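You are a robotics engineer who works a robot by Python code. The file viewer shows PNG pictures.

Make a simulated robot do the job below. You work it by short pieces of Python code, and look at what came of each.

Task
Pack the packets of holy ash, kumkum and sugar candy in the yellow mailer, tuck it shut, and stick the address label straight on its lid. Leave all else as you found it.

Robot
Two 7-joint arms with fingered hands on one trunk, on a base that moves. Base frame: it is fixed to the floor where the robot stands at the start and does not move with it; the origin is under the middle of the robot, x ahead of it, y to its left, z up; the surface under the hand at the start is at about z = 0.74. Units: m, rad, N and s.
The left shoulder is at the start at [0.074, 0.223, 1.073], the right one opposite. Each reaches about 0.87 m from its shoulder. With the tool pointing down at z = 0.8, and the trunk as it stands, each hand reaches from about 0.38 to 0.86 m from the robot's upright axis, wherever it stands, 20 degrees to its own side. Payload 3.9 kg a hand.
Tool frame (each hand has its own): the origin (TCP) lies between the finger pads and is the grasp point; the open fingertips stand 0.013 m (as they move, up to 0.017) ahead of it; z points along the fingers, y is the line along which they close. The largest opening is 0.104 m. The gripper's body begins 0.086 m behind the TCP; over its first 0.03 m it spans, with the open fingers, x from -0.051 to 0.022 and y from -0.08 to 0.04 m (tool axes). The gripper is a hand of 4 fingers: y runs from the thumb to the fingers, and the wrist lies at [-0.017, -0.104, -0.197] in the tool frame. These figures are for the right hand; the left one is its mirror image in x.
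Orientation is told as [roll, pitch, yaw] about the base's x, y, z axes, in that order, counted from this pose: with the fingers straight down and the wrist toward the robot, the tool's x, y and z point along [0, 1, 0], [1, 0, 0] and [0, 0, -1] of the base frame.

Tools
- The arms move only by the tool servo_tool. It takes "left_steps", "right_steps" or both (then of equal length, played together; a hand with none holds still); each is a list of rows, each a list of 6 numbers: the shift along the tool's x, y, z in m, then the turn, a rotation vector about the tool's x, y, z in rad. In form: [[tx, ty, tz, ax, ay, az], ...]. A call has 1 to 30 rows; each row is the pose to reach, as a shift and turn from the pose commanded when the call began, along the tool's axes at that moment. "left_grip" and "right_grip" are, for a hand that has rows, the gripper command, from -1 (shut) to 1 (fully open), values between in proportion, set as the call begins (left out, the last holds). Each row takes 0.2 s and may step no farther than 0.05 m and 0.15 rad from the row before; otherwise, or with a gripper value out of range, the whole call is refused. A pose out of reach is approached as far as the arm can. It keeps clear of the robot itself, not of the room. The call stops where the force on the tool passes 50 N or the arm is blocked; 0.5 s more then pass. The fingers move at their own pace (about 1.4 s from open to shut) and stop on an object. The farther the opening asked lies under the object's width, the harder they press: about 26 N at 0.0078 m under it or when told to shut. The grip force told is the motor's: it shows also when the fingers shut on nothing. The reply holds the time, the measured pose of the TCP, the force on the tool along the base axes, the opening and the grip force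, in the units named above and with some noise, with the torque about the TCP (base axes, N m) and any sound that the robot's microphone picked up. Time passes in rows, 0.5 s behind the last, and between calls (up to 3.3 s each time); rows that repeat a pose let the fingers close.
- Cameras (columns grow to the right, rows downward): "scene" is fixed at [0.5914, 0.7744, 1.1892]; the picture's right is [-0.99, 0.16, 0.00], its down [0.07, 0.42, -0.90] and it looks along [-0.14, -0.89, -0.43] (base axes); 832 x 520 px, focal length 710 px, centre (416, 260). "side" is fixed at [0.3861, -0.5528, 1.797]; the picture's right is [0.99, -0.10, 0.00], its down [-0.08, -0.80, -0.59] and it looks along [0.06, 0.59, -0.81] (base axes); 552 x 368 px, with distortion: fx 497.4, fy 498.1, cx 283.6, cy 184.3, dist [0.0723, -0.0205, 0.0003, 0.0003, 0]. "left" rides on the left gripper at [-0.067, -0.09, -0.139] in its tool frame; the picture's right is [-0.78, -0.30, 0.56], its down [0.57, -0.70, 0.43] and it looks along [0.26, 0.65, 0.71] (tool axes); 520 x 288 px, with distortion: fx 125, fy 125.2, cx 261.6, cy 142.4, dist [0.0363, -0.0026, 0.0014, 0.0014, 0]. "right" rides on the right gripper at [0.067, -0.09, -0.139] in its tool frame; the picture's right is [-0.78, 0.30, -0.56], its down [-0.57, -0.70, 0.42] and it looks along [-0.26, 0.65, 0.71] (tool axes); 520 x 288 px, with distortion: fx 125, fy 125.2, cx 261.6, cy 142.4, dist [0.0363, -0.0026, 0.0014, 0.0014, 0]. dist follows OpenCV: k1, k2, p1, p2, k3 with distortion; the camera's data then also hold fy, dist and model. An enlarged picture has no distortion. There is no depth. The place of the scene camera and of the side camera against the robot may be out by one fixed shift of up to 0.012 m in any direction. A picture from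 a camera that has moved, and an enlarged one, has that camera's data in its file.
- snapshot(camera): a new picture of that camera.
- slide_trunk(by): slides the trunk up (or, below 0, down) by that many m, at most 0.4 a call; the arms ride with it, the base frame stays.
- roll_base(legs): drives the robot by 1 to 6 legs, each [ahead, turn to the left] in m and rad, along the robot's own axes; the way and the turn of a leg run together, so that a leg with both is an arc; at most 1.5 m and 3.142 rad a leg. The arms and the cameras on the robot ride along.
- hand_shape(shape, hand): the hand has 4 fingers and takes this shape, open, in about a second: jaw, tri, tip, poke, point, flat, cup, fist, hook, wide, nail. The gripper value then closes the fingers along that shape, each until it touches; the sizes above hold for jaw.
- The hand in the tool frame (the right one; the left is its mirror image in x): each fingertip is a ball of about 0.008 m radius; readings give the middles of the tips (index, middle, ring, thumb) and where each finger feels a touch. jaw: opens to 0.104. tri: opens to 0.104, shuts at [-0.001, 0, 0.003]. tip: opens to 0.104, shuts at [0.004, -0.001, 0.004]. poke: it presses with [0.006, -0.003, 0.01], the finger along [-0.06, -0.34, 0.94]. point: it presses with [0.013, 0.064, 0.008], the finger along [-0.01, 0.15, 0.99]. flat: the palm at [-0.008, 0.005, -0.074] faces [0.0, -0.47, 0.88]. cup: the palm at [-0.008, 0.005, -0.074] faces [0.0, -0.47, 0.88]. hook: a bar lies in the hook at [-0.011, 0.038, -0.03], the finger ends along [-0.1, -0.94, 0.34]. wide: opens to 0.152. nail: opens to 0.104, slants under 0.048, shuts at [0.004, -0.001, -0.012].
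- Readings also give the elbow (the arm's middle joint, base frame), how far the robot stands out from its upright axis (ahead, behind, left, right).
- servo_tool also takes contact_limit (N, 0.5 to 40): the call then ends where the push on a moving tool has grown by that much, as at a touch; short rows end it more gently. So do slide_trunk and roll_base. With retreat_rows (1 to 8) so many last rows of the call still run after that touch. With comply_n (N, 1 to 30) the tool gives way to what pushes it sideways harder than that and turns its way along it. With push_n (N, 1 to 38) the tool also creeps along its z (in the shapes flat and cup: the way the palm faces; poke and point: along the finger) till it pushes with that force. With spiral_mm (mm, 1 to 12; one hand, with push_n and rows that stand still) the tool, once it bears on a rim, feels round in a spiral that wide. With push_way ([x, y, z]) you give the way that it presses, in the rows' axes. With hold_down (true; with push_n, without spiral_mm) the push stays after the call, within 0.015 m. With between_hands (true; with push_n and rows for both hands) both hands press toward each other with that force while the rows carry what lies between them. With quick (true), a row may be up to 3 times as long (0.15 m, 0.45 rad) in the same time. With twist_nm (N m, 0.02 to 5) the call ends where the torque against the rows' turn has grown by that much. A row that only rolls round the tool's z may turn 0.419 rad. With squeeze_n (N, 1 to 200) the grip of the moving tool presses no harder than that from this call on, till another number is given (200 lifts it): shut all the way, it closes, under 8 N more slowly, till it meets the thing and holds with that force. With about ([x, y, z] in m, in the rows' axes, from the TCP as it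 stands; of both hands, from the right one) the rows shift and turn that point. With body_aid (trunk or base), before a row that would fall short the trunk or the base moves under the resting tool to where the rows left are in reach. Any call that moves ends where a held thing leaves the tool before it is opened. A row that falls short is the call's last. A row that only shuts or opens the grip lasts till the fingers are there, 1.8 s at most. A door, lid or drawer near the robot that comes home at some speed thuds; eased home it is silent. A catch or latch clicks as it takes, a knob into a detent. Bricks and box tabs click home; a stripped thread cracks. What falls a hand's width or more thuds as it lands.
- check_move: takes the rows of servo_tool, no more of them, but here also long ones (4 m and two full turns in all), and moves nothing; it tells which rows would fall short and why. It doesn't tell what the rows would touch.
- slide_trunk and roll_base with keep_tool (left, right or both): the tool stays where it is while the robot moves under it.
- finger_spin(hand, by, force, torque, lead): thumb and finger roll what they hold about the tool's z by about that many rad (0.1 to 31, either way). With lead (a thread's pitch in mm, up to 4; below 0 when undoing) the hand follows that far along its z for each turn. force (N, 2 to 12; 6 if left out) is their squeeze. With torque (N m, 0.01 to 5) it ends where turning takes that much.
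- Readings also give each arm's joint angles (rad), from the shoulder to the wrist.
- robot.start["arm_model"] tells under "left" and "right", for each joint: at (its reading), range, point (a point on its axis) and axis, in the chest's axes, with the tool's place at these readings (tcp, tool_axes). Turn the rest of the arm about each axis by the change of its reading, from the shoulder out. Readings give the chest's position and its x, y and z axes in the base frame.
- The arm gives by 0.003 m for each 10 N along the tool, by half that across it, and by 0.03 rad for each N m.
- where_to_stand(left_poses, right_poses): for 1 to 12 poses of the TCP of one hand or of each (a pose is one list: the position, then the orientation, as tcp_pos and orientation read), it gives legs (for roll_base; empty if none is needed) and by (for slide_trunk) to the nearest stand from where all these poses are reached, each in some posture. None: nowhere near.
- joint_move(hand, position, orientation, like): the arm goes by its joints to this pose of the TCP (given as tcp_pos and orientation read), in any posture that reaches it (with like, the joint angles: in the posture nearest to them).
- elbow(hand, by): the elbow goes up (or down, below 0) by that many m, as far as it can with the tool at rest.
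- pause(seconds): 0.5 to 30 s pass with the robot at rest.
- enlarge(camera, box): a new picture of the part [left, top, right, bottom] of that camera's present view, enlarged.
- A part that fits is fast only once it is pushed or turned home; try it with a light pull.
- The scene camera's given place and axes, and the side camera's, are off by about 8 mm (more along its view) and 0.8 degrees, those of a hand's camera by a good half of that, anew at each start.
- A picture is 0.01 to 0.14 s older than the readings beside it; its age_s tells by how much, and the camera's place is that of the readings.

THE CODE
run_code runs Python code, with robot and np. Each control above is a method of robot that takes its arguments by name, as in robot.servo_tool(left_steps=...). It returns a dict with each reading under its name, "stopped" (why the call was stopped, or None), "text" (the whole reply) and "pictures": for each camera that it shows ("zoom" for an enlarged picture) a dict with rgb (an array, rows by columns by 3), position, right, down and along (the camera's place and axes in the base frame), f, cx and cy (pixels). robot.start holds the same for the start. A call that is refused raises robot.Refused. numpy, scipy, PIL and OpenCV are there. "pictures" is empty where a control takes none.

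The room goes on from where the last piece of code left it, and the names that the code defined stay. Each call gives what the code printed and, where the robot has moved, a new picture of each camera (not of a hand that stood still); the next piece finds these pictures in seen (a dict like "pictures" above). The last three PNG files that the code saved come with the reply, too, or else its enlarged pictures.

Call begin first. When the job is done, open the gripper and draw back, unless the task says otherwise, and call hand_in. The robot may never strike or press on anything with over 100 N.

Request:
begin()

```text
The code runs in /workdir/runs/start0.
t: 0.0
left_tcp_pos: [0.5072, 0.3325, 0.9392]
left_orientation: [-0.001, 0.001, -0.001]
left_contact_force: [0.2, 0.5, 0.2]
left_torque: [-0.03, 0.02, 0.01]
left_grip_width: 0.1035
left_finger_force: 0.0
left_shape: jaw
left_fingertips: [[-0.012, 0.0594, 0.0029], [0.0111, 0.0595, 0.0039], [0.0358, 0.0601, 0.0], [0.0007, -0.0603, 0.0006]]
left_joint angles: [0.187, 0.981, 0.138, 2.306, 0.902, -1.665, 0.571]
left_elbow: [0.1447, 0.4647, 0.9254]
right_tcp_pos: [0.6065, -0.1233, 0.9327]
right_orientation: [0.0, 0.0, 0.0]
right_contact_force: [-0.4, 0.1, 0.5]
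right_torque: [-0.02, 0.01, 0.0]
right_grip_width: 0.1036
right_finger_force: 0.0
right_shape: jaw
right_fingertips: [[0.0112, 0.0592, 0.0033], [-0.011, 0.0598, 0.0039], [-0.0348, 0.0589, 0.0001], [-0.001, -0.0599, 0.0009]]
right_joint angles: [1.072, 0.99, -0.691, 1.723, -2.169, 1.471, -2.342]
right_elbow: [0.3057, -0.4068, 1.0446]
trunk travel left (down, up): [-0.525, 0.415]
robot x, y, heading: [0.0034, -0.0016, -0.002]
stands out: [0.684, 0.235, 0.544, 0.487]
chest position: [0.0009, -0.0002, 1.0721]
chest axes: [[1.0, 0.0, -0.0002], [0.0, 1.0, -0.0001], [0.0002, 0.0001, 1.0]]
at 0 s; pictures: scene, right, left, side
```

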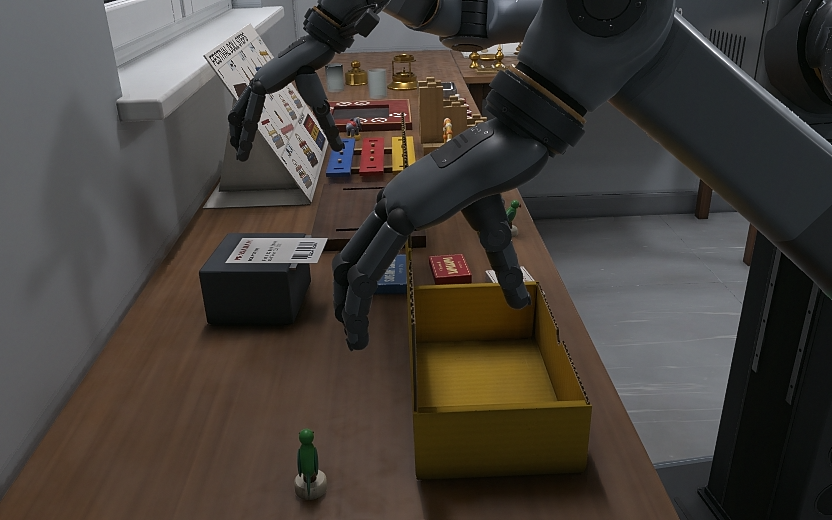

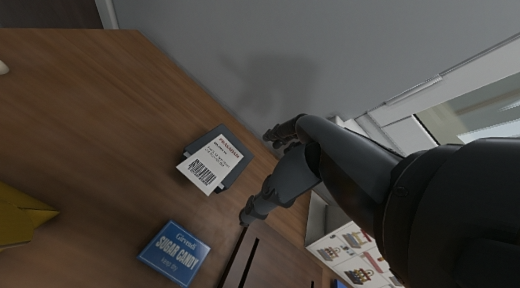

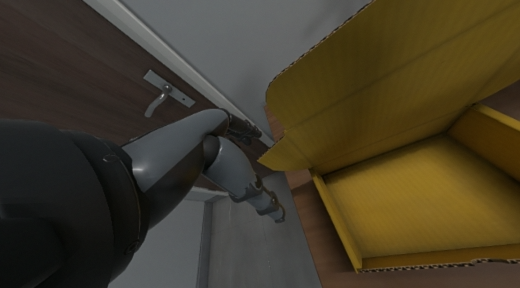

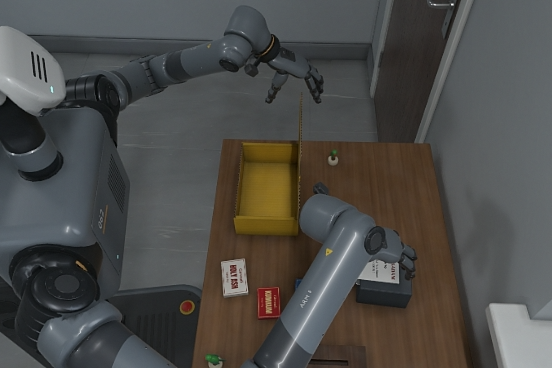

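```python
import numpy as np, cv2
from PIL import Image
print(robot.start.keys())
for k,v in robot.start['pictures'].items():
    print(k, {a:(b if a!='rgb' else b.shape) for a,b in v.items()})
print(robot.start['arm_model'])
def save(p,name):
    Image.fromarray(p['rgb']).save(name)
z=robot.enlarge(camera='side',box=[200,80,440,340]); print(z['text']); 
print({a:(b if a!='rgb' else b.shape) for a,b in z['pictures']['zoom'].items()})
save(z['pictures']['zoom'],'a.png')
z=robot.enlarge(camera='scene',box=[370,220,620,500]); save(z['pictures']['zoom'],'b.png')
z=robot.enlarge(camera='scene',box=[170,200,430,350]); save(z['pictures']['zoom'],'c.png')
```

```text
dict_keys(['stopped', 'text', 't', 'left_tcp_pos', 'left_orientation', 'left_contact_force', 'left_torque', 'left_grip_width', 'left_finger_force', 'left_shape', 'left_fingertips', 'left_joint angles', 'left_elbow', 'right_tcp_pos', 'right_orientation', 'right_contact_force', 'right_torque', 'right_grip_width', 'right_finger_force', 'right_shape', 'right_fingertips', 'right_joint angles', 'right_elbow', 'trunk travel left (down, up)', 'robot x, y, heading', 'stands out', 'chest position', 'chest axes', 'pictures', 'arm_model'])
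scene {'position': array([0.5914, 0.7744, 1.1892]), 'right': array([-0.9871,  0.1602,  0.    ]), 'down': array([ 0.0684,  0.4213, -0.9043]), 'along': array([-0.1449, -0.8927, -0.4268]), 'f': 710.1, 'cx': 416.0, 'cy': 260.0, 'age_s': 0.061, 'rgb': (520, 832, 3)}
right {'position': array([ 0.5182, -0.057 ,  1.0703]), 'right': array([ 0.2965, -0.777 ,  0.5553]), 'down': array([-0.7011, -0.5719, -0.4259]), 'along': array([ 0.6484, -0.2631, -0.7144]), 'f': 125.0, 'cx': 261.6, 'cy': 142.4, 'fy': 125.2, 'dist': array([ 0.0363, -0.0026,  0.0014,  0.0014,  0.    ]), 'model': 'radial', 'age_s': 0.019, 'rgb': (288, 520, 3)}
left {'position': array([0.4169, 0.2657, 1.077 ]), 'right': array([-0.2965, -0.7762, -0.5564]), 'down': array([-0.7018,  0.5723, -0.4243]), 'along': array([ 0.6477,  0.2647, -0.7144]), 'f': 125.0, 'cx': 261.6, 'cy': 142.4, 'fy': 125.2, 'dist': array([ 0.0363, -0.0026,  0.0014,  0.0014,  0.    ]), 'model': 'radial', 'age_s': 0.028, 'rgb': (288, 520, 3)}
side {'position': array([ 0.3861, -0.5528,  1.797 ]), 'right': array([ 0.9947, -0.1028,  0.    ]), 'down': array([-0.083 , -0.8029, -0.5904]), 'along': array([ 0.0607,  0.5872, -0.8071]), 'f': 497.4, 'cx': 283.6, 'cy': 184.3, 'fy': 498.1, 'dist': array([ 0.0723, -0.0205,  0.0003,  0.0003,  0.    ]), 'model': 'radial', 'age_s': 0.049, 'rgb': (368, 552, 3)}
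{'left': {'at': [0.18692, 0.98088, 0.13806, 2.30575, 0.90234, -1.6647, 0.57125], 'range': [[-1.15192, 2.96706], [-0.40143, 2.56563], [-2.56563, 2.56563], [0.03491, 2.51327], [-2.86234, 2.86234], [-2.00713, 2.00713], [-3.00197, 3.00197]], 'point': [[0.0698, 0.1535, 0.0001], [0.0736, 0.2229, 0.0004], [0.0862, 0.2946, -0.0467], [0.1439, 0.4627, -0.1481], [0.2331, 0.4228, -0.0912], [0.4018, 0.3499, 0.0629], [0.4349, 0.3499, 0.0189]], 'axis': [[0.0, -0.9553, -0.2956], [0.9826, -0.0549, 0.1777], [-0.1445, -0.827, 0.5433], [0.2512, -0.5617, -0.7883], [-0.6131, 0.5378, -0.5786], [-0.4321, -0.8415, -0.3243], [-0.6009, 0.0005, 0.7993]], 'slides': [False, False, False, False, False, False, False], 'tcp': [0.506, 0.333, -0.1338], 'tool_axes': [[-0.0001, 1.0, -0.0007], [1.0, 0.0001, -0.0012], [-0.0012, -0.0007, -1.0]]}, 'right': {'at': [1.07216, 0.98943, -0.69063, 1.72316, -2.1691, 1.47079, -2.34153], 'range': [[-1.15192, 2.96706], [-0.40143, 2.56563], [-2.56563, 2.56563], [0.03491, 2.51327], [-2.86234, 2.86234], [-2.00713, 2.00713], [-3.00197, 3.00197]], 'point': [[0.0698, -0.1536, 0.0001], [0.0879, -0.2199, 0.0103], [0.1466, -0.2821, -0.004], [0.3054, -0.409, -0.0278], [0.3955, -0.3494, 0.0056], [0.5024, -0.1411, 0.0573], [0.5355, -0.141, 0.0134]], 'axis': [[0.0, -0.9554, 0.2955], [-0.4782, -0.2595, -0.8391], [0.6777, -0.7167, -0.1645], [-0.1261, -0.3337, 0.9342], [0.6133, 0.714, 0.3378], [-0.5733, 0.6965, -0.4315], [0.6018, 0.0006, -0.7986]], 'slides': [False, False, False, False, False, False, False], 'tcp': [0.6068, -0.1241, -0.1392], 'tool_axes': [[-0.0005, 1.0, 0.0003], [1.0, 0.0005, 0.0], [0.0, 0.0004, -1.0]]}}
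1.44 times; it has an f, cx and cy of its own
{'position': array([ 0.3861, -0.5528,  1.797 ]), 'right': array([ 0.9947, -0.1028,  0.    ]), 'down': array([-0.083 , -0.8029, -0.5904]), 'along': array([ 0.0607,  0.5872, -0.8071]), 'f': 717.3, 'cx': 224.2, 'cy': 149.6, 'age_s': 0.049, 'rgb': (372, 552, 3)}
at 0 s; pictures: a.png, b.png, c.png
```

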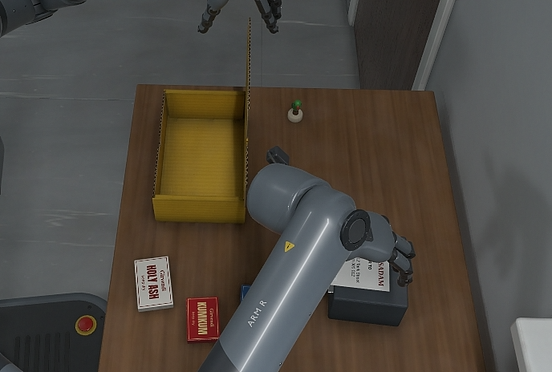

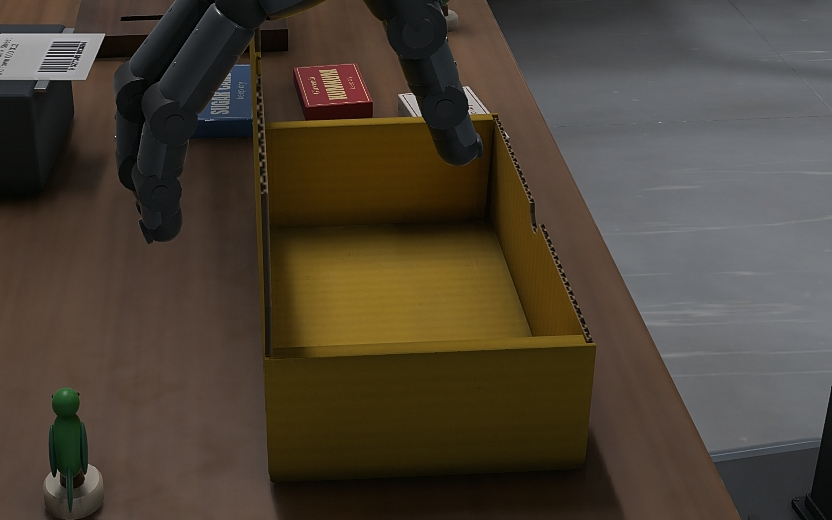

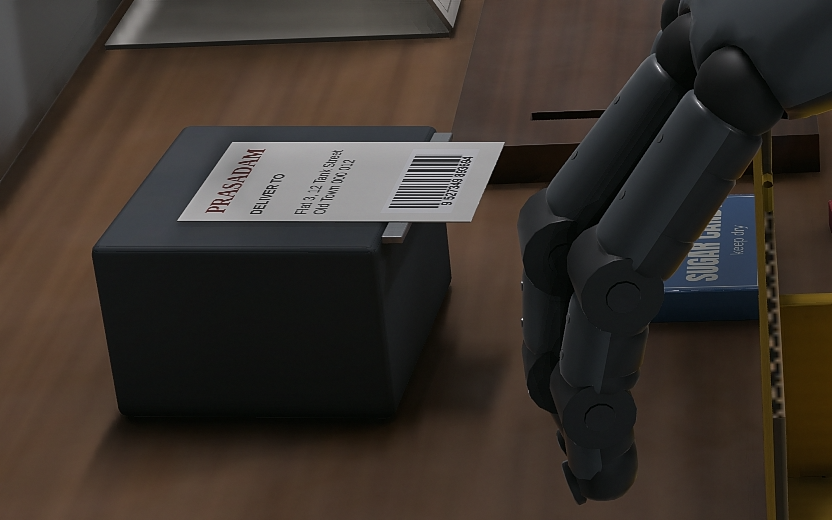

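```python
from scipy.spatial.transform import Rotation as Rot
R0=np.array([[0,1,0],[1,0,0],[0,0,-1.]]).T
def ori2R(o): return Rot.from_euler('xyz',o).as_matrix()@R0
def R2ori(R): return Rot.from_matrix(R@R0.T).as_euler('xyz')
def ray(p,u,v):
    fx=p['f']; fy=p.get('fy',fx)
    if 'dist' in p:
        K=np.array([[fx,0,p['cx']],[0,fy,p['cy']],[0,0,1.]])
        x,y=cv2.undistortPointsIter(np.array([[[u,v]]],float),K,np.array(p['dist']),None,None,(3,100,1e-9))[0,0]
    else: x,y=(u-p['cx'])/fx,(v-p['cy'])/fy
    d=x*np.array(p['right'])+y*np.array(p['down'])+np.array(p['along'])
    return np.array(p['position']),d/np.linalg.norm(d)
def onz(p,u,v,z):
    o,d=ray(p,u,v); return o+d*(z-o[2])/d[2]
def onplane(p,u,v,pt,n):
    o,d=ray(p,u,v); n=np.array(n,float); return o+d*((np.array(pt)-o)@n)/(d@n)
def proj(p,P):
    P=np.atleast_2d(P)-p['position']
    x=P@p['right']/(P@p['along']); y=P@p['down']/(P@p['along'])
    if 'dist' in p:
        k1,k2,p1,p2,k3=p['dist']; r2=x*x+y*y; s=1+k1*r2+k2*r2**2+k3*r2**3
        x,y=x*s+2*p1*x*y+p2*(r2+2*x*x), y*s+p1*(r2+2*y*y)+2*p2*x*y
    return np.c_[p['cx']+p['f']*x,p['cy']+p.get('fy',p['f'])*y]
def tri(*obs):
    A=np.zeros((3,3));b=np.zeros(3);rs=[]
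    for p,u,v in obs:
        o,d=ray(p,u,v);M=np.eye(3)-np.outer(d,d);A+=M;b+=M@o;rs.append((o,M))
    X=np.linalg.solve(A,b)
    return X,[round(float(np.linalg.norm(M@(X-o))),4) for o,M in rs]
np.set_printoptions(precision=4,suppress=True,linewidth=160)
def zoom(cam,box,name=None):
    z=robot.enlarge(camera=cam,box=[int(b) for b in box])['pictures']['zoom']
    if name: save(z,name)
    return z
S0=robot.start['pictures']
zl=zoom('left',[240,0,520,288],'a.png')
zr=zoom('right',[120,100,300,288],'b.png')
zs=zoom('side',[220,85,330,245],'c.png')
sd=S0['side'];sc=S0['scene']
for n,a,b in [('box top near-left(+y) robot side',(242,142),(590,402)),('box top +y hinge',(298,142),(414,408)),('box top -y robot side',(235,217),(537,282)),('-y hinge',(298,218),(413,286))]:
    print(n,tri((sd,*a),(sc,*b)))
```

```text
box top near-left(+y) robot side (array([0.3652, 0.3056, 0.8188]), [0.0011, 0.0011])
box top +y hinge (array([0.5126, 0.2899, 0.8188]), [0.0018, 0.0018])
box top -y robot side (array([0.3375, 0.0779, 0.8175]), [0.0002, 0.0002])
-y hinge (array([0.4812, 0.0614, 0.8158]), [0.0021, 0.0021])
at 0 s; pictures: a.png, b.png, c.png
```

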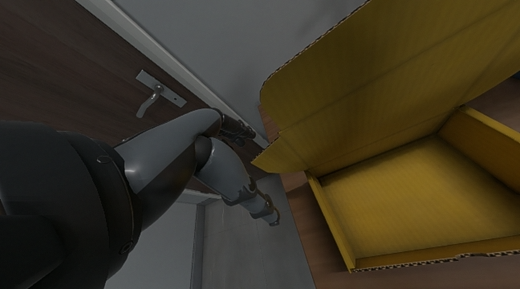

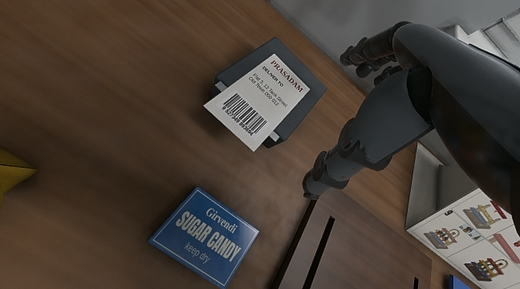

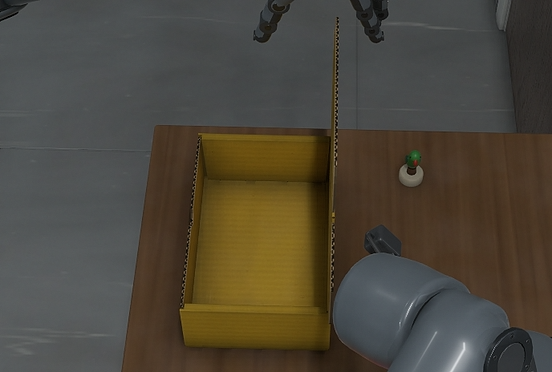

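```python
ST={'r':robot.start}
def upd(r):
    ST['r']=r; return r
def pose(h):
    r=ST['r']; return np.array(r[h+'_tcp_pos']),ori2R(r[h+'_orientation'])
def brief(r,hs=('left','right')):
    s=f"t={r['t']} stopped={r['stopped']}"
    for h in hs:
        if h+'_tcp_pos' in r:
            s+=f"\n {h}: p={r[h+'_tcp_pos']} o={r[h+'_orientation']} F={r[h+'_contact_force']} T={r[h+'_torque']} w={r[h+'_grip_width']} ff={r[h+'_finger_force']}"
    for l in r['text'].split('\n'):
        if any(k in l for k in ('sound','touch','short','hear','click','thud')): s+='\n  > '+l
    print(s)
def rel(p0,R0_,p,R):
    return list(R0_.T@(np.array(p)-p0))+list(Rot.from_matrix(R0_.T@R).as_rotvec())
def interp(p0,Ra,wps,ds=0.04,da=0.12,n=None):
    out=[];pa,Rp=p0,Ra
    for p,R in wps:
        p=np.array(p,float); R=Rp if R is None else R
        rv=Rot.from_matrix(Rp.T@R).as_rotvec()
        k=n or max(1,int(np.ceil(max(np.linalg.norm(p-pa)/ds,np.linalg.norm(rv)/da))))
        for i in range(1,k+1):
            out.append((pa+(p-pa)*i/k,Rp@Rot.from_rotvec(rv*i/k).as_matrix()))
        pa,Rp=p,R
    return out
def rows_for(h,wps,ds=0.04,da=0.12,n=None):
    p0,Ra=pose(h)
    return [[float(x) for x in rel(p0,Ra,p,R)] for p,R in interp(p0,Ra,wps,ds,da,n)]
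def check(h,wps):
    r=robot.check_move(**{h+'_steps':rows_for(h,wps,n=1)}); print(r['text']); return r
def move(h,wps,grip=None,ds=0.04,da=0.12,hold=0,quiet=False,**kw):
    p0,Ra=pose(h); pl=interp(p0,Ra,wps,ds,da); pl+= [pl[-1]]*hold
    while pl:
        ch,pl=pl[:30],pl[30:]
        a={h+'_steps':[[float(x) for x in rel(p0,Ra,p,R)] for p,R in ch]}
        if grip is not None: a[h+'_grip']=grip
        r=upd(robot.servo_tool(**a,**kw))
        if r['stopped']: break
        p0,Ra=ch[-1]
    if not quiet: brief(r,(h,))
    return r
def Rz(a): return Rot.from_euler('z',a).as_matrix()
def Ry(a): return Rot.from_euler('y',a).as_matrix()
def Rx(a): return Rot.from_euler('x',a).as_matrix()
check('left',[([0.5072,0.40,1.0],None),([0.36,0.36,1.05],ori2R([0,0,-0.3]))])
check('right',[([0.55,-0.2,1.0],None),([0.45,-0.25,1.0],ori2R([0,0,0.0]))])
```

```text
every row is in reach
left fingertips at the last pose, as now bent (base frame): [[0.412, 0.331, 1.046], [0.42, 0.353, 1.045], [0.427, 0.376, 1.049], [0.302, 0.378, 1.048]]
every row is in reach
right fingertips at the last pose, as now bent (base frame): [[0.51, -0.239, 0.997], [0.511, -0.262, 0.996], [0.51, -0.286, 1.0], [0.391, -0.251, 0.999]]
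at 0 s; pictures: scene, side
```

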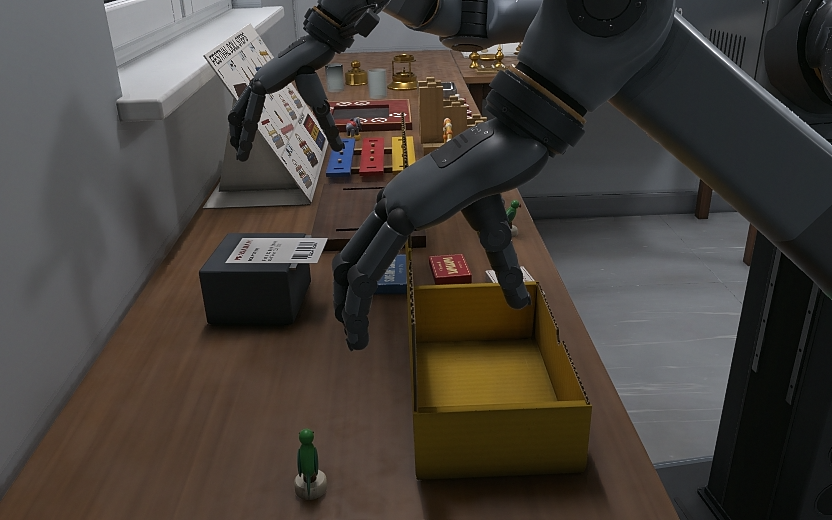

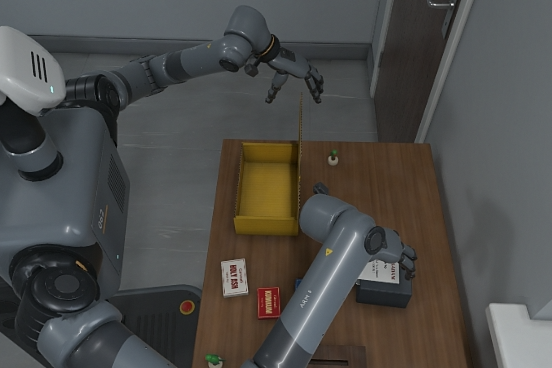

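```python
r=move('left',[([0.5072,0.40,0.96],None),([0.45,0.42,1.05],None),([0.36,0.36,1.05],ori2R([0,0,-0.3]))])
r=move('right',[([0.55,-0.2,1.0],None),([0.45,-0.25,1.0],ori2R([0,0,0.0]))])
print(r['text'])
```

```text
t=2.2 stopped=None
 left: p=[0.3587, 0.3612, 1.0487] o=[0.003, -0.001, -0.295] F=[0.4, 0.2, -0.6] T=[0.01, -0.01, 0.02] w=0.1037 ff=0.0
t=4.2 stopped=None
 right: p=[0.4501, -0.2526, 0.9994] o=[0.002, -0.002, 0.002] F=[0.1, 0.2, 0.8] T=[0.02, -0.04, 0.02] w=0.1036 ff=0.1
t: 4.2
left_tcp_pos: [0.3575, 0.3597, 1.0494]
left_orientation: [0.001, -0.001, -0.295]
left_contact_force: [0.0, 0.9, 0.0]
left_torque: [-0.02, 0.0, 0.01]
left_grip_width: 0.1037
left_finger_force: 0.0
left_shape: jaw
left_fingertips: [[-0.012, 0.0594, 0.0029], [0.0111, 0.0595, 0.0039], [0.0358, 0.0601, 0.0], [0.0007, -0.0603, 0.0006]]
left_joint angles: [-0.244, 1.19, 1.047, 2.475, 1.728, -1.737, 0.337]
left_elbow: [0.0387, 0.5005, 0.9876]
right_tcp_pos: [0.4501, -0.2526, 0.9994]
right_orientation: [0.002, -0.002, 0.002]
right_contact_force: [0.1, 0.2, 0.8]
right_torque: [0.02, -0.04, 0.02]
right_grip_width: 0.1036
right_finger_force: 0.1
right_shape: jaw
right_fingertips: [[0.0112, 0.0592, 0.0033], [-0.011, 0.0598, 0.0039], [-0.0347, 0.0596, 0.0001], [-0.001, -0.0599, 0.0009]]
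right_joint angles: [0.145, 1.765, 0.258, 2.164, -1.59, 1.278, -2.435]
right_elbow: [0.1035, -0.5044, 1.1359]
right joints allow a turn about the tool's z of: [1.92, -0.349]
trunk travel left (down, up): [-0.525, 0.415]
robot x, y, heading: [0.0034, -0.0016, -0.002]
stands out: [0.528, 0.235, 0.57, 0.578]
chest position: [0.0016, -0.0003, 1.0716]
chest axes: [[1.0, 0.0003, -0.0002], [-0.0003, 1.0, 0.0007], [0.0002, -0.0007, 1.0]]
at 4 s; pictures: scene, right, left, side
```

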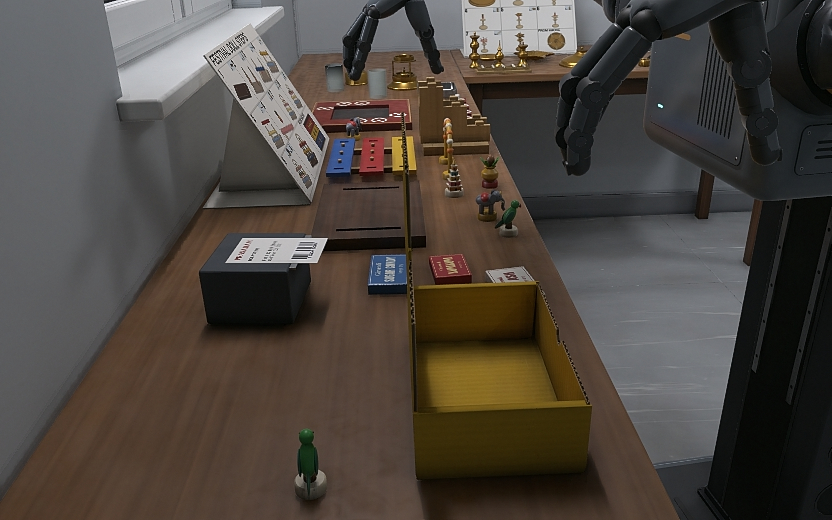

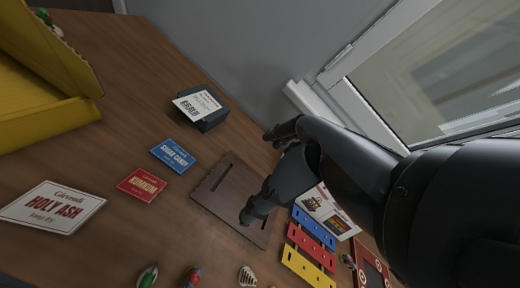

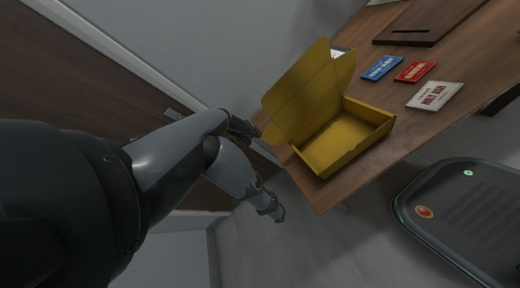

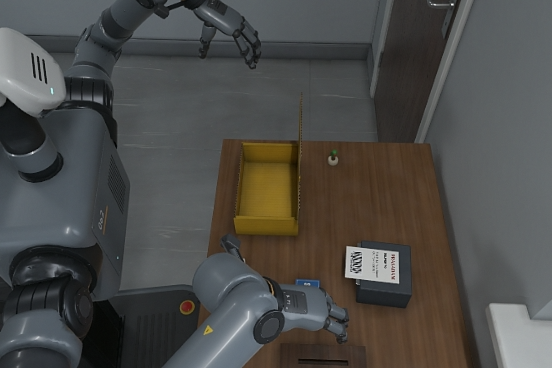

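```python
zl=zoom('left',[240,20,420,190],'a.png')
zr=zoom('right',[0,0,230,240],'b.png')
zs=zoom('scene',[360,100,600,420],'c.png')
V1=dict(seen)
def up(p,name,s=2):
    im=Image.fromarray(p['rgb']); im.resize((im.width*s,im.height*s),Image.LANCZOS).save(name)
up(zl,'a.png');up(zr,'b.png')
print({a:(b if a!='rgb' else b.shape) for a,b in zl.items()})
```

```text
{'position': array([0.2534, 0.3218, 1.1891]), 'right': array([-0.5084, -0.6551, -0.559 ]), 'down': array([-0.5037,  0.7527, -0.424 ]), 'along': array([ 0.6985,  0.066 , -0.7126]), 'f': 217.2, 'cx': 148.0, 'cy': 206.8, 'age_s': 0.032, 'rgb': (289, 520, 3)}
at 4 s; pictures: c.png, a.png, b.png
```

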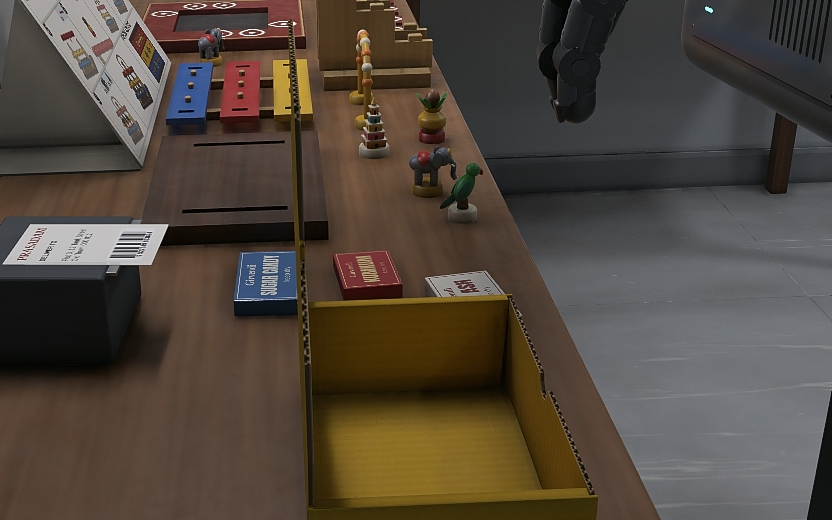

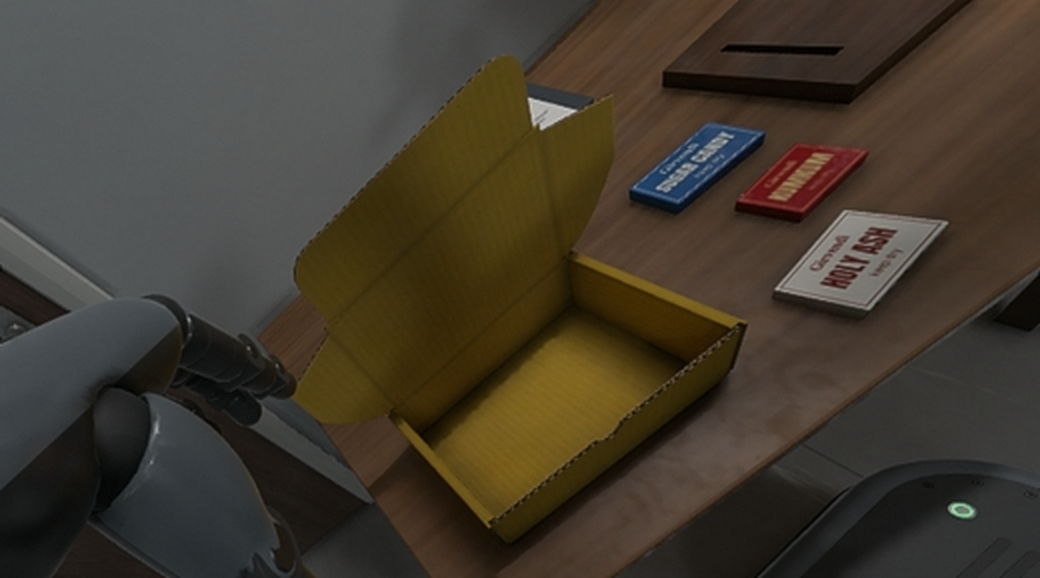

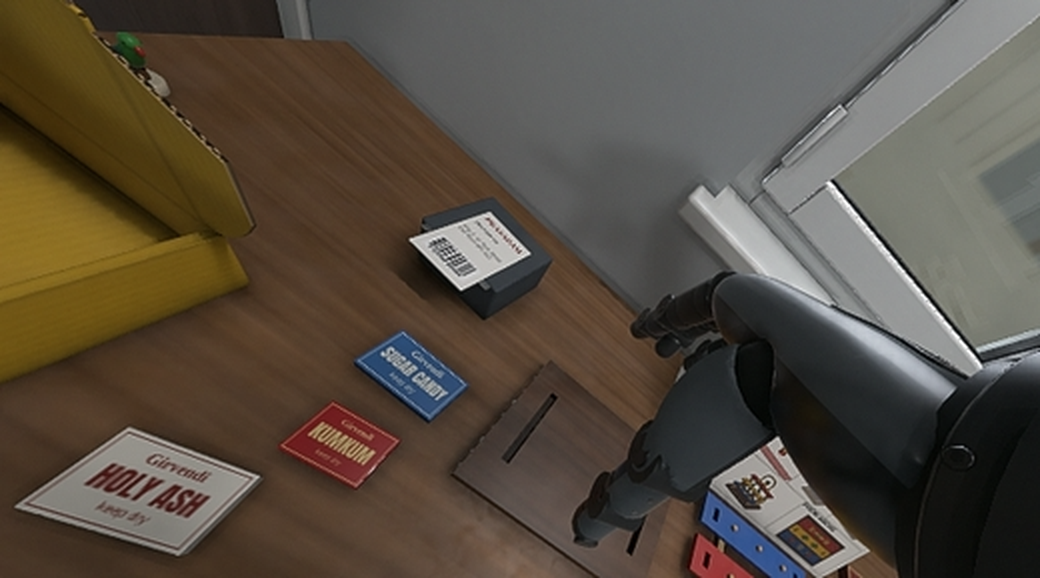

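```python
ZR1=zr; ZL1=zl
wp=[([0.40,-0.45,1.08],ori2R([0,0,0.0]))]
check('right',wp)
r=move('right',wp)
Zs_p=zoom('side',[210,230,420,330],'a.png'); up(Zs_p,'a.png')
Zc_p=zoom('scene',[355,235,545,305],'b.png')
Zs_b=zoom('side',[215,130,325,245],'c.png'); up(Zs_b,'c.png')
```

```text
right hand would fall short: row 1 (row 1: joint 7 at its end (1 is at the shoulder); short by 0.032 m and 0.0 rad; another posture of the arm reaches the last pose; with body_aid the robot looks for a place from which the rows are in reach)
right fingertips at the last pose, as now bent (base frame): [[0.459, -0.436, 1.078], [0.46, -0.459, 1.077], [0.46, -0.483, 1.081], [0.34, -0.448, 1.08]]
t=6.0 stopped=None
 right: p=[0.4073, -0.4214, 1.0692] o=[0.0, 0.0, 0.0] F=[0.2, -0.1, -0.5] T=[-0.04, -0.02, -0.01] w=0.1036 ff=0.1
  > right hand out of reach, approached as far as the arm can: row 6 (row 6: joint 7 at its end (1 is at the shoulder); short by 0.033 m and 0.0 rad)
at 6 s; pictures: scene, right, side, a.png, b.png, c.png
```

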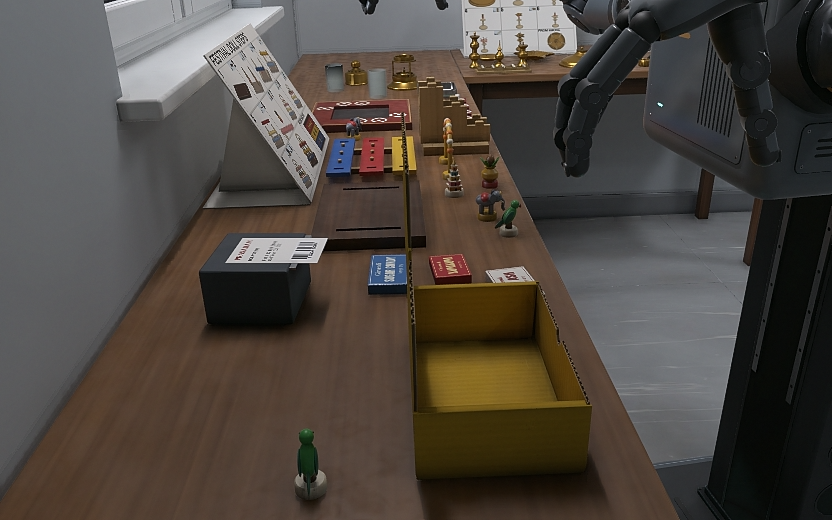

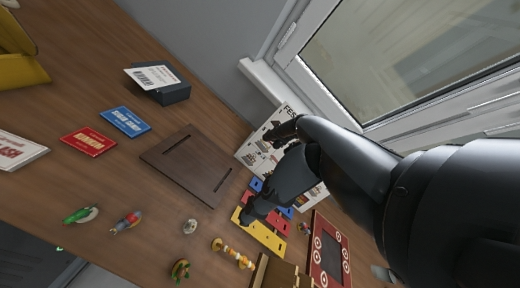

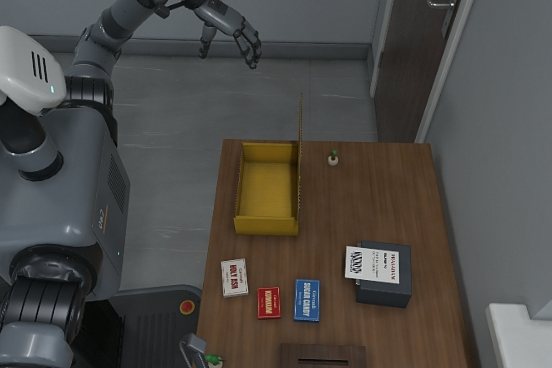

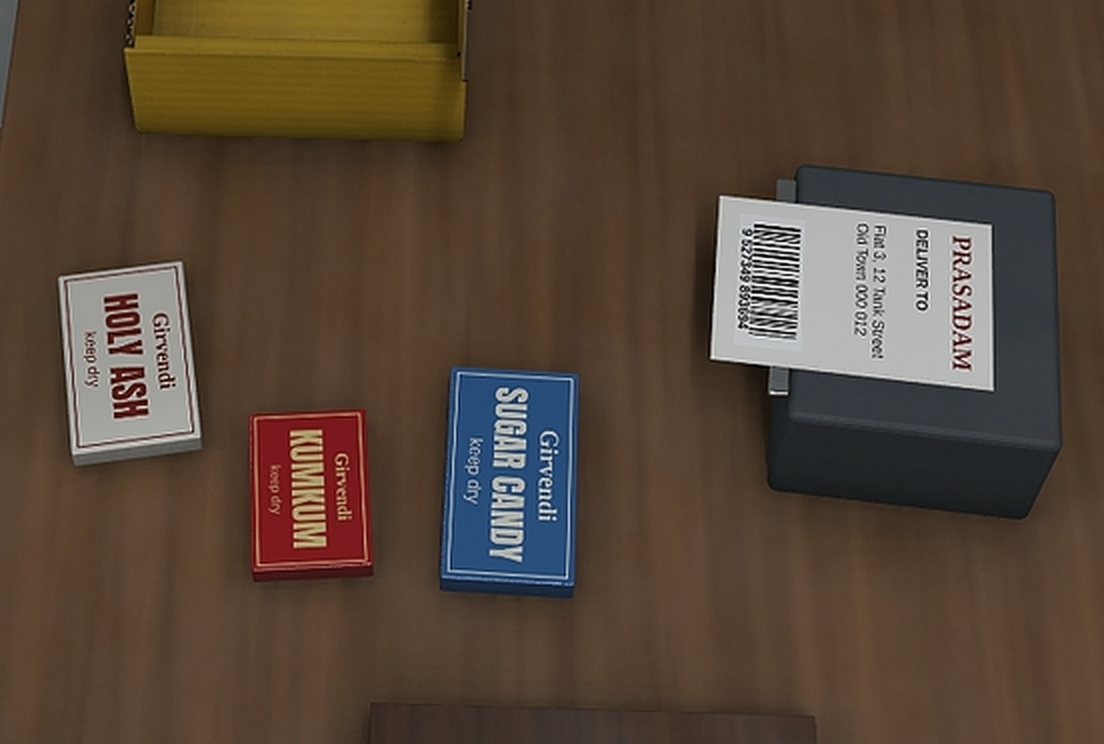

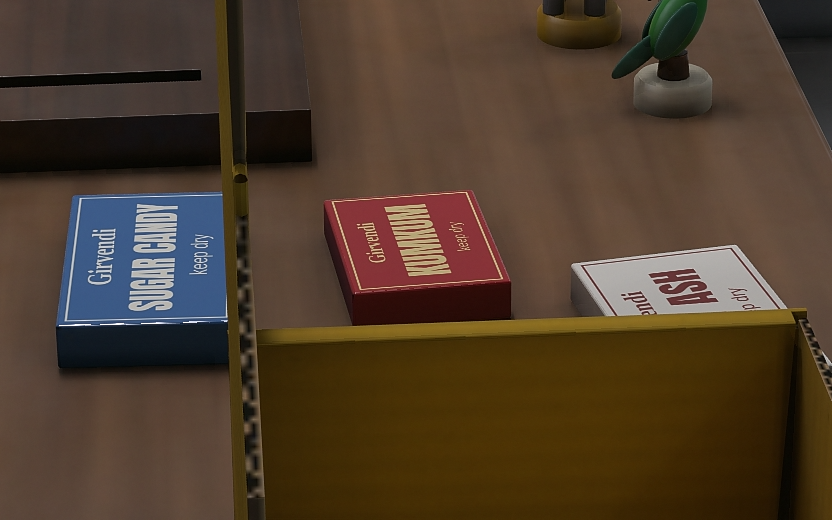

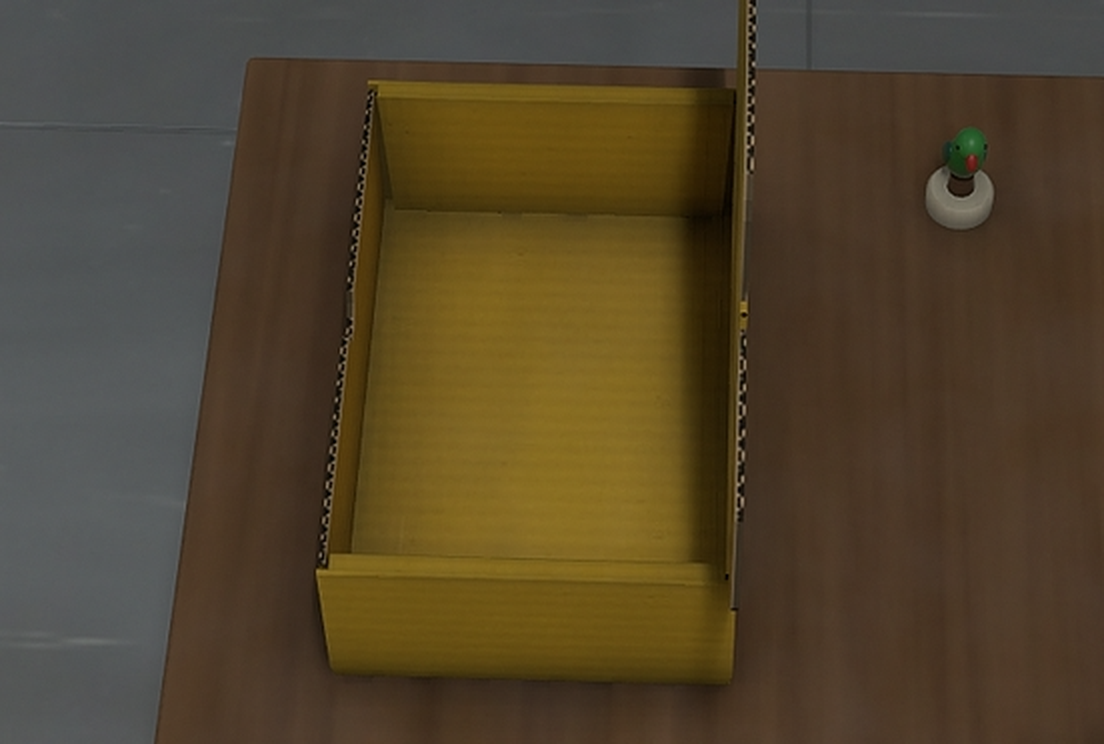

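```python
from scipy.optimize import least_squares
OBS=[]  # (camname, picture, pointname, u, v, sigma px)
def add(cam,p,s,d,sig=1.0):
    for k,(u,v) in d.items(): OBS.append((cam,p,k,(u+0.5)/s,(v+0.5)/s,sig))
add('side',Zs_p,2,dict(A1=(58,276),A2=(182,261),A3=(201,437),A4=(72,453),K1=(248,415),K2=(366,409),K3=(373,563),K4=(252,571),S1=(451,367),S2=(578,373),S3=(575,585),S4=(440,579),L1=(720,196),L2=(992,224),L3=(994,390),L4=(709,359)))
add('scene',Zc_p,1,dict(S2=(56,327),S3=(73,195),K3=(324,200),K4=(472,190),K1=(511,282),K2=(352,294),A3=(571,264),A4=(737,245)),2)
add('right',ZR1,2,dict(A2=(131,427),A3=(262,478),A4=(181,555),A1=(15,507),K2=(334,401),K3=(401,443),K4=(356,487),K1=(281,447),S2=(402,331),S3=(468,386),S4=(430,421),S1=(355,363),L1=(408,239),L2=(490,211),L3=(532,253),L4=(461,291)))
add('left',ZL1,2,dict(A2=(846,210),A3=(948,221),A4=(867,311),A1=(773,291),K2=(797,144),K3=(868,149),K4=(802,214),K1=(736,202),S2=(708,123),S3=(765,132),S4=(678,203),S1=(629,192)))
Zc_l=zoom('scene',[170,200,430,350])
add('scene',Zc_l,1,dict(L2=(177,221),L3=(233,142),L4=(504,142),L1=(471,222)),1.5)
Zc_b=zoom('scene',[370,220,620,500])
add('scene',Zc_b,1,dict(B1=(596,344),B4=(498,114)),2)
add('side',Zs_b,2,dict(B1=(368,80),B4=(316,569)),1.5)
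CAL={c:np.zeros(6) for c in ('scene','side','left','right')}
def corr(cam,p,c=None):
    c=CAL[cam] if c is None else c
    M=np.c_[p['right'],p['down'],p['along']]
    M2=M@Rot.from_rotvec(c[3:]).as_matrix()
    q={k:v for k,v in p.items()}
    q['position']=np.array(p['position'])+M@c[:3]; q['right'],q['down'],q['along']=M2.T
    return q
PTS={}
def ba(known={},flat=('A','K','S'),verbose=True):
    names=sorted({o[2] for o in OBS}); cams=list(CAL)
    names=[n for n in names if sum(o[2]==n for o in OBS)>1 or n in known]
    X0=[known[n][0] if n in known else tri(*[(o[1],o[3],o[4]) for o in OBS if o[2]==n])[0] for n in names]
    ob=[o for o in OBS if o[2] in names]
    def res(x):
        C={c:x[6*i:6*i+6] for i,c in enumerate(cams)}; X=dict(zip(names,x[24:].reshape(-1,3))); r=[]
        for cam,p,k,u,v,s in ob: r+=list((proj(corr(cam,p,C[cam]),X[k])[0]-[u,v])/s)
        for c in cams:
            sp,sa=(0.009,0.009) if c in('scene','side') else (0.003,0.005)
            r+=list(C[c][:3]/sp)+list(C[c][3:]/sa)
        for f in flat:
            zz=np.array([X[n][2] for n in names if n[0]==f and len(n)==2]); r+=list((zz-zz.mean())/0.0004)
        for n,(P,s) in known.items(): r+=list((X[n]-P)/np.array(s))
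        return np.array(r)
    s=least_squares(res,np.r_[np.zeros(24),np.ravel(X0)],loss='soft_l1',x_scale=0.01)
    for i,c in enumerate(cams): CAL[c]=s.x[6*i:6*i+6]
    PTS.update(dict(zip(names,s.x[24:].reshape(-1,3))))
    rr=res(s.x)[:2*len(ob)].reshape(-1,2)
    if verbose:
        print(CAL); 
        for n in names: print(n,PTS[n])
        print('rms',rr.std(),[(o[0],o[2],x.round(1)) for o,x in zip(ob,rr) if np.abs(x).max()>2])
ba()
def rect(f):
    P=np.array([PTS[f+str(i)] for i in (1,2,3,4)]); ex=(P[1]-P[0]+P[2]-P[3])/2; ey=(P[0]-P[3]+P[1]-P[2])/2
    print(f,'c',P.mean(0),'wx',np.linalg.norm(ex).round(4),'wy',np.linalg.norm(ey).round(4),'yaw',np.arctan2(ex[1],ex[0]).round(3),np.arctan2(-ey[0],ey[1]).round(3))
for f in 'AKSL': rect(f)
```

```text
{'scene': array([-0.0045, -0.012 ,  0.0552,  0.0006,  0.0001,  0.0286]), 'side': array([ 0.0039,  0.0068,  0.0404, -0.0041,  0.0026,  0.0041]), 'left': array([-0.0015,  0.0042, -0.0464, -0.004 ,  0.0039, -0.0043]), 'right': array([ 0.0011, -0.0002,  0.0037, -0.001 ,  0.0035,  0.0002])}
A1 [ 0.3092 -0.0112  0.7641]
A2 [ 0.3608 -0.0107  0.7642]
A3 [ 0.3634 -0.0907  0.764 ]
A4 [ 0.3117 -0.0916  0.764 ]
B1 [0.3751 0.2804 0.8218]
B4 [0.3449 0.0618 0.8221]
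K1 [ 0.3841 -0.0832  0.7641]
K2 [ 0.4313 -0.0859  0.7641]
K3 [ 0.4271 -0.1513  0.7642]
K4 [ 0.3804 -0.1481  0.7641]
L1 [ 0.5807 -0.0359  0.8241]
L2 [ 0.6866 -0.0606  0.8245]
L3 [ 0.6698 -0.1311  0.8245]
L4 [ 0.564  -0.1063  0.8243]
S1 [ 0.4684 -0.072   0.7659]
S2 [ 0.5195 -0.0804  0.7659]
S3 [ 0.5043 -0.1689  0.7659]
S4 [ 0.4532 -0.1601  0.7658]
rms 15.168033129102371 [('left', 'A2', array([-59.2,  32.5])), ('left', 'A3', array([-80.4,  -6.8])), ('left', 'A4', array([  0.4, -46.7])), ('left', 'A1', array([14.1,  0.6])), ('left', 'K2', array([-49.3,  27.5])), ('left', 'K3', array([-59.1,   0.1])), ('left', 'K4', array([  3.3, -28.9])), ('left', 'K1', array([8.6, 3.8])), ('left', 'S2', array([-49.9,  33. ])), ('left', 'S3', array([-44. ,  -1.2])), ('left', 'S4', array([ 23.7, -32. ])), ('left', 'S1', array([10.6,  5. ]))]
A c [ 0.3363 -0.0511  0.7641] wx 0.0517 wy 0.0802 yaw 0.013 0.032
K c [ 0.4057 -0.1171  0.7641] wx 0.047 wy 0.0653 yaw -0.063 -0.061
S c [ 0.4863 -0.1204  0.7659] wx 0.0519 wy 0.0896 yaw -0.166 -0.17
L c [ 0.6253 -0.0835  0.8244] wx 0.1087 wy 0.0725 yaw -0.23 -0.233
at 6 s; pictures: 023_zoom.png, 024_zoom.png
```

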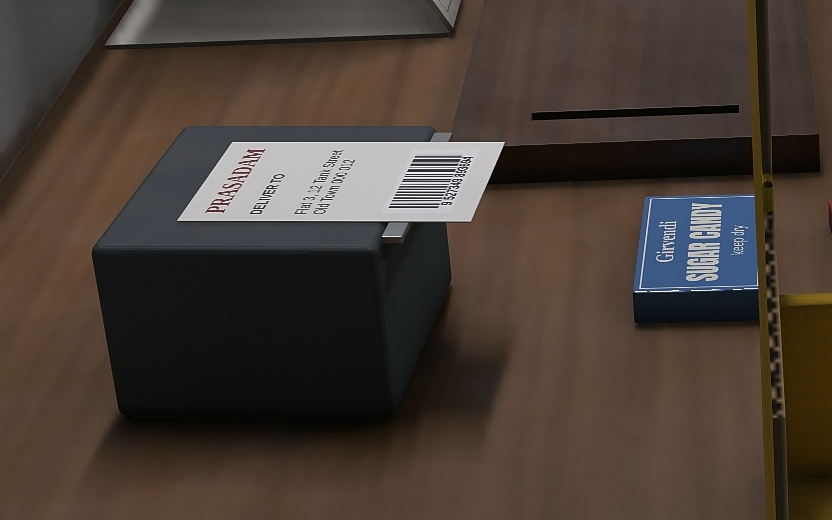

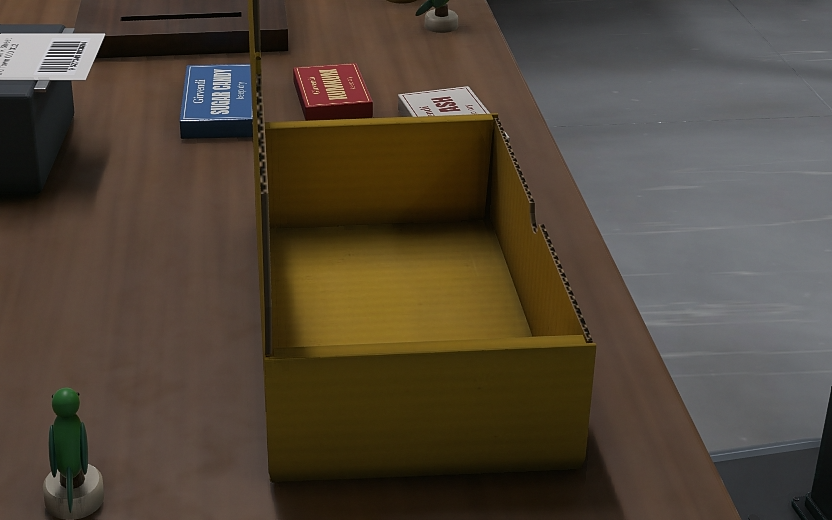

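```python
OBS[:]=[o for o in OBS if o[0]!='left']
add('left',ZL1,2,dict(A3=(846,210),A4=(948,221),A1=(867,311),A2=(773,291),K3=(797,144),K4=(868,149),K1=(802,214),K2=(736,202),S3=(708,123),S4=(765,132),S1=(678,203),S2=(629,192),B4=(747,323),B1=(490,527)))
ba()
for f in 'AKSL': rect(f)
```

```text
{'scene': array([-0.0048,  0.0039,  0.0025, -0.0023,  0.0008,  0.0238]), 'side': array([ 0.0034,  0.0035, -0.0014,  0.0019,  0.0022,  0.0036]), 'left': array([ 0.0008,  0.0004, -0.0003, -0.0016, -0.0012, -0.0022]), 'right': array([-0.0001, -0.0009, -0.0009, -0.0007, -0.0013,  0.0007])}
A1 [0.3017 0.0027 0.7467]
A2 [0.3569 0.0041 0.7466]
A3 [ 0.3594 -0.0815  0.7467]
A4 [ 0.3046 -0.0829  0.7468]
B1 [0.3717 0.3109 0.8096]
B4 [0.3397 0.0792 0.8089]
K1 [ 0.3811 -0.0733  0.7465]
K2 [ 0.4311 -0.0758  0.7465]
K3 [ 0.4267 -0.1451  0.7465]
K4 [ 0.3772 -0.1426  0.7465]
L1 [ 0.5889 -0.0232  0.8096]
L2 [ 0.7009 -0.049   0.8094]
L3 [ 0.6833 -0.1237  0.8092]
L4 [ 0.5715 -0.0978  0.8094]
S1 [ 0.4699 -0.0615  0.7482]
S2 [ 0.5243 -0.0697  0.7481]
S3 [ 0.5084 -0.1637  0.7482]
S4 [ 0.454  -0.1551  0.7482]
rms 0.39834345891952844 []
A c [ 0.3307 -0.0394  0.7467] wx 0.055 wy 0.0856 yaw 0.025 0.031
K c [ 0.404  -0.1092  0.7465] wx 0.0498 wy 0.0695 yaw -0.051 -0.06
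S c [ 0.4892 -0.1125  0.7482] wx 0.055 wy 0.0951 yaw -0.154 -0.168
L c [ 0.6362 -0.0734  0.8094] wx 0.1149 wy 0.0767 yaw -0.227 -0.231
at 6 s; pictures: none, as the robot has not moved
```

```python
def C(cam,p): return corr(cam,p)
def zbelow(p,u,v,P):
    o,d=ray(p,u,v); t=((P[:2]-o[:2])@d[:2])/(d[:2]@d[:2]); return o+d*t
print('S bottom',zbelow(C('scene',Zc_p),58,367,PTS['S2']))
print('S bottom',zbelow(C('side',Zs_p),573/2,599/2,PTS['S3']))
print('K bottom',zbelow(C('side',Zs_p),372/2,576/2,PTS['K3']))
print('A bottom',zbelow(C('side',Zs_p),201/2,451/2,PTS['A3']))
print('B bottom',zbelow(C('scene',Zc_b),584,467,PTS['B1']),zbelow(C('side',Zs_b),332/2,673/2,PTS['B4']))
zt=0.8093
sb=C('side',Zs_b)
for n,uv in dict(front_py=(368,80),front_my=(316,569),back_py=(738,89),back_my=(728,584),in_py_f=(378,97),in_py_b=(733,104),in_my_f=(331,554),in_my_b=(727,566),front_in=(331,560)).items(): print(n,onz(sb,uv[0]/2,uv[1]/2,zt))
cb=C('scene',Zc_b)
for n,uv in dict(back_py=(266,359),front_py=(596,344),back_my=(262,122),front_my=(498,114)).items(): print(n,onz(cb,*uv,zt))
B1,B4=PTS['B1'],PTS['B4']
ey=(B1-B4);ey[2]=0;ey/=np.linalg.norm(ey);ex=np.array([ey[1],-ey[0],0]);print(ex,np.arctan2(ex[1],ex[0]))
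Bo=(B1+B4)/2
zl=C('left',ZL1)
for n,uv in dict(hinge_my=(572,253),hinge_py=(392,414),lid_my=(537,127),lid_py=(328,334),wing_my_tip=(612,96),wing_my_mid=(612,165),wing_py_tip=(291,397),wing_py_mid=(335,424),flap_top1=(490,61),flap_top2=(303,250),flap_side=(524,75)).items():
    P=onplane(zl,uv[0]/2,uv[1]/2,Bo+ex*0.149,ex); print(n,P,(P-Bo)@ey,P[2]-zt)
```

```text
S bottom [ 0.5247 -0.0697  0.7346]
S bottom [ 0.5087 -0.1638  0.7332]
K bottom [ 0.4264 -0.1451  0.7337]
A bottom [ 0.3588 -0.0816  0.7336]
B bottom [0.3714 0.3111 0.7373] [0.3396 0.0792 0.7358]
front_py [0.3716 0.3109 0.8093]
front_my [0.3395 0.0793 0.8093]
back_py [0.5198 0.2901 0.8093]
back_my [0.4868 0.0569 0.8093]
in_py_f [0.3751 0.3014 0.8093]
in_py_b [0.5168 0.2824 0.8093]
in_my_f [0.3452 0.0851 0.8093]
in_my_b [0.4874 0.0646 0.8093]
front_in [0.3451 0.0825 0.8093]
back_py [0.522  0.2909 0.8093]
front_py [0.3713 0.31   0.8093]
back_my [0.4849 0.0595 0.8093]
front_my [0.3401 0.0798 0.8093]
[ 0.9906 -0.137   0.    ] -0.13738893277356692
hinge_my [0.4875 0.0603 0.8091] -0.11543247975149971 -0.00017883232641646707
hinge_py [0.5188 0.2868 0.8087] 0.11323229296636812 -0.0006056694325488055
lid_my [0.4891 0.0722 0.9548] -0.10340354177235482 0.14550022435045795
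lid_py [0.5178 0.28   0.9508] 0.1063616633165414 0.14148718238006797
wing_my_tip [0.4804 0.0094 0.9253] -0.16681454737318083 0.1160060748167624
wing_my_mid [0.4808 0.0123 0.8658] -0.1639383695391824 0.05650810052291866
wing_py_tip [0.526  0.3393 0.9279] 0.16615957977906312 0.11863612779022181
wing_py_mid [0.5252 0.3331 0.8599] 0.15988885770167038 0.05059541138846202
flap_top1 [0.4923 0.0949 1.0209] -0.08050919974874202 0.21164615358732652
flap_top2 [0.5143 0.2546 1.0217] 0.08064903695742867 0.21241762365713013
flap_side [0.4894 0.0746 0.9953] -0.10099030477154781 0.18595086950681905
at 6 s; pictures: none, as the robot has not moved
```

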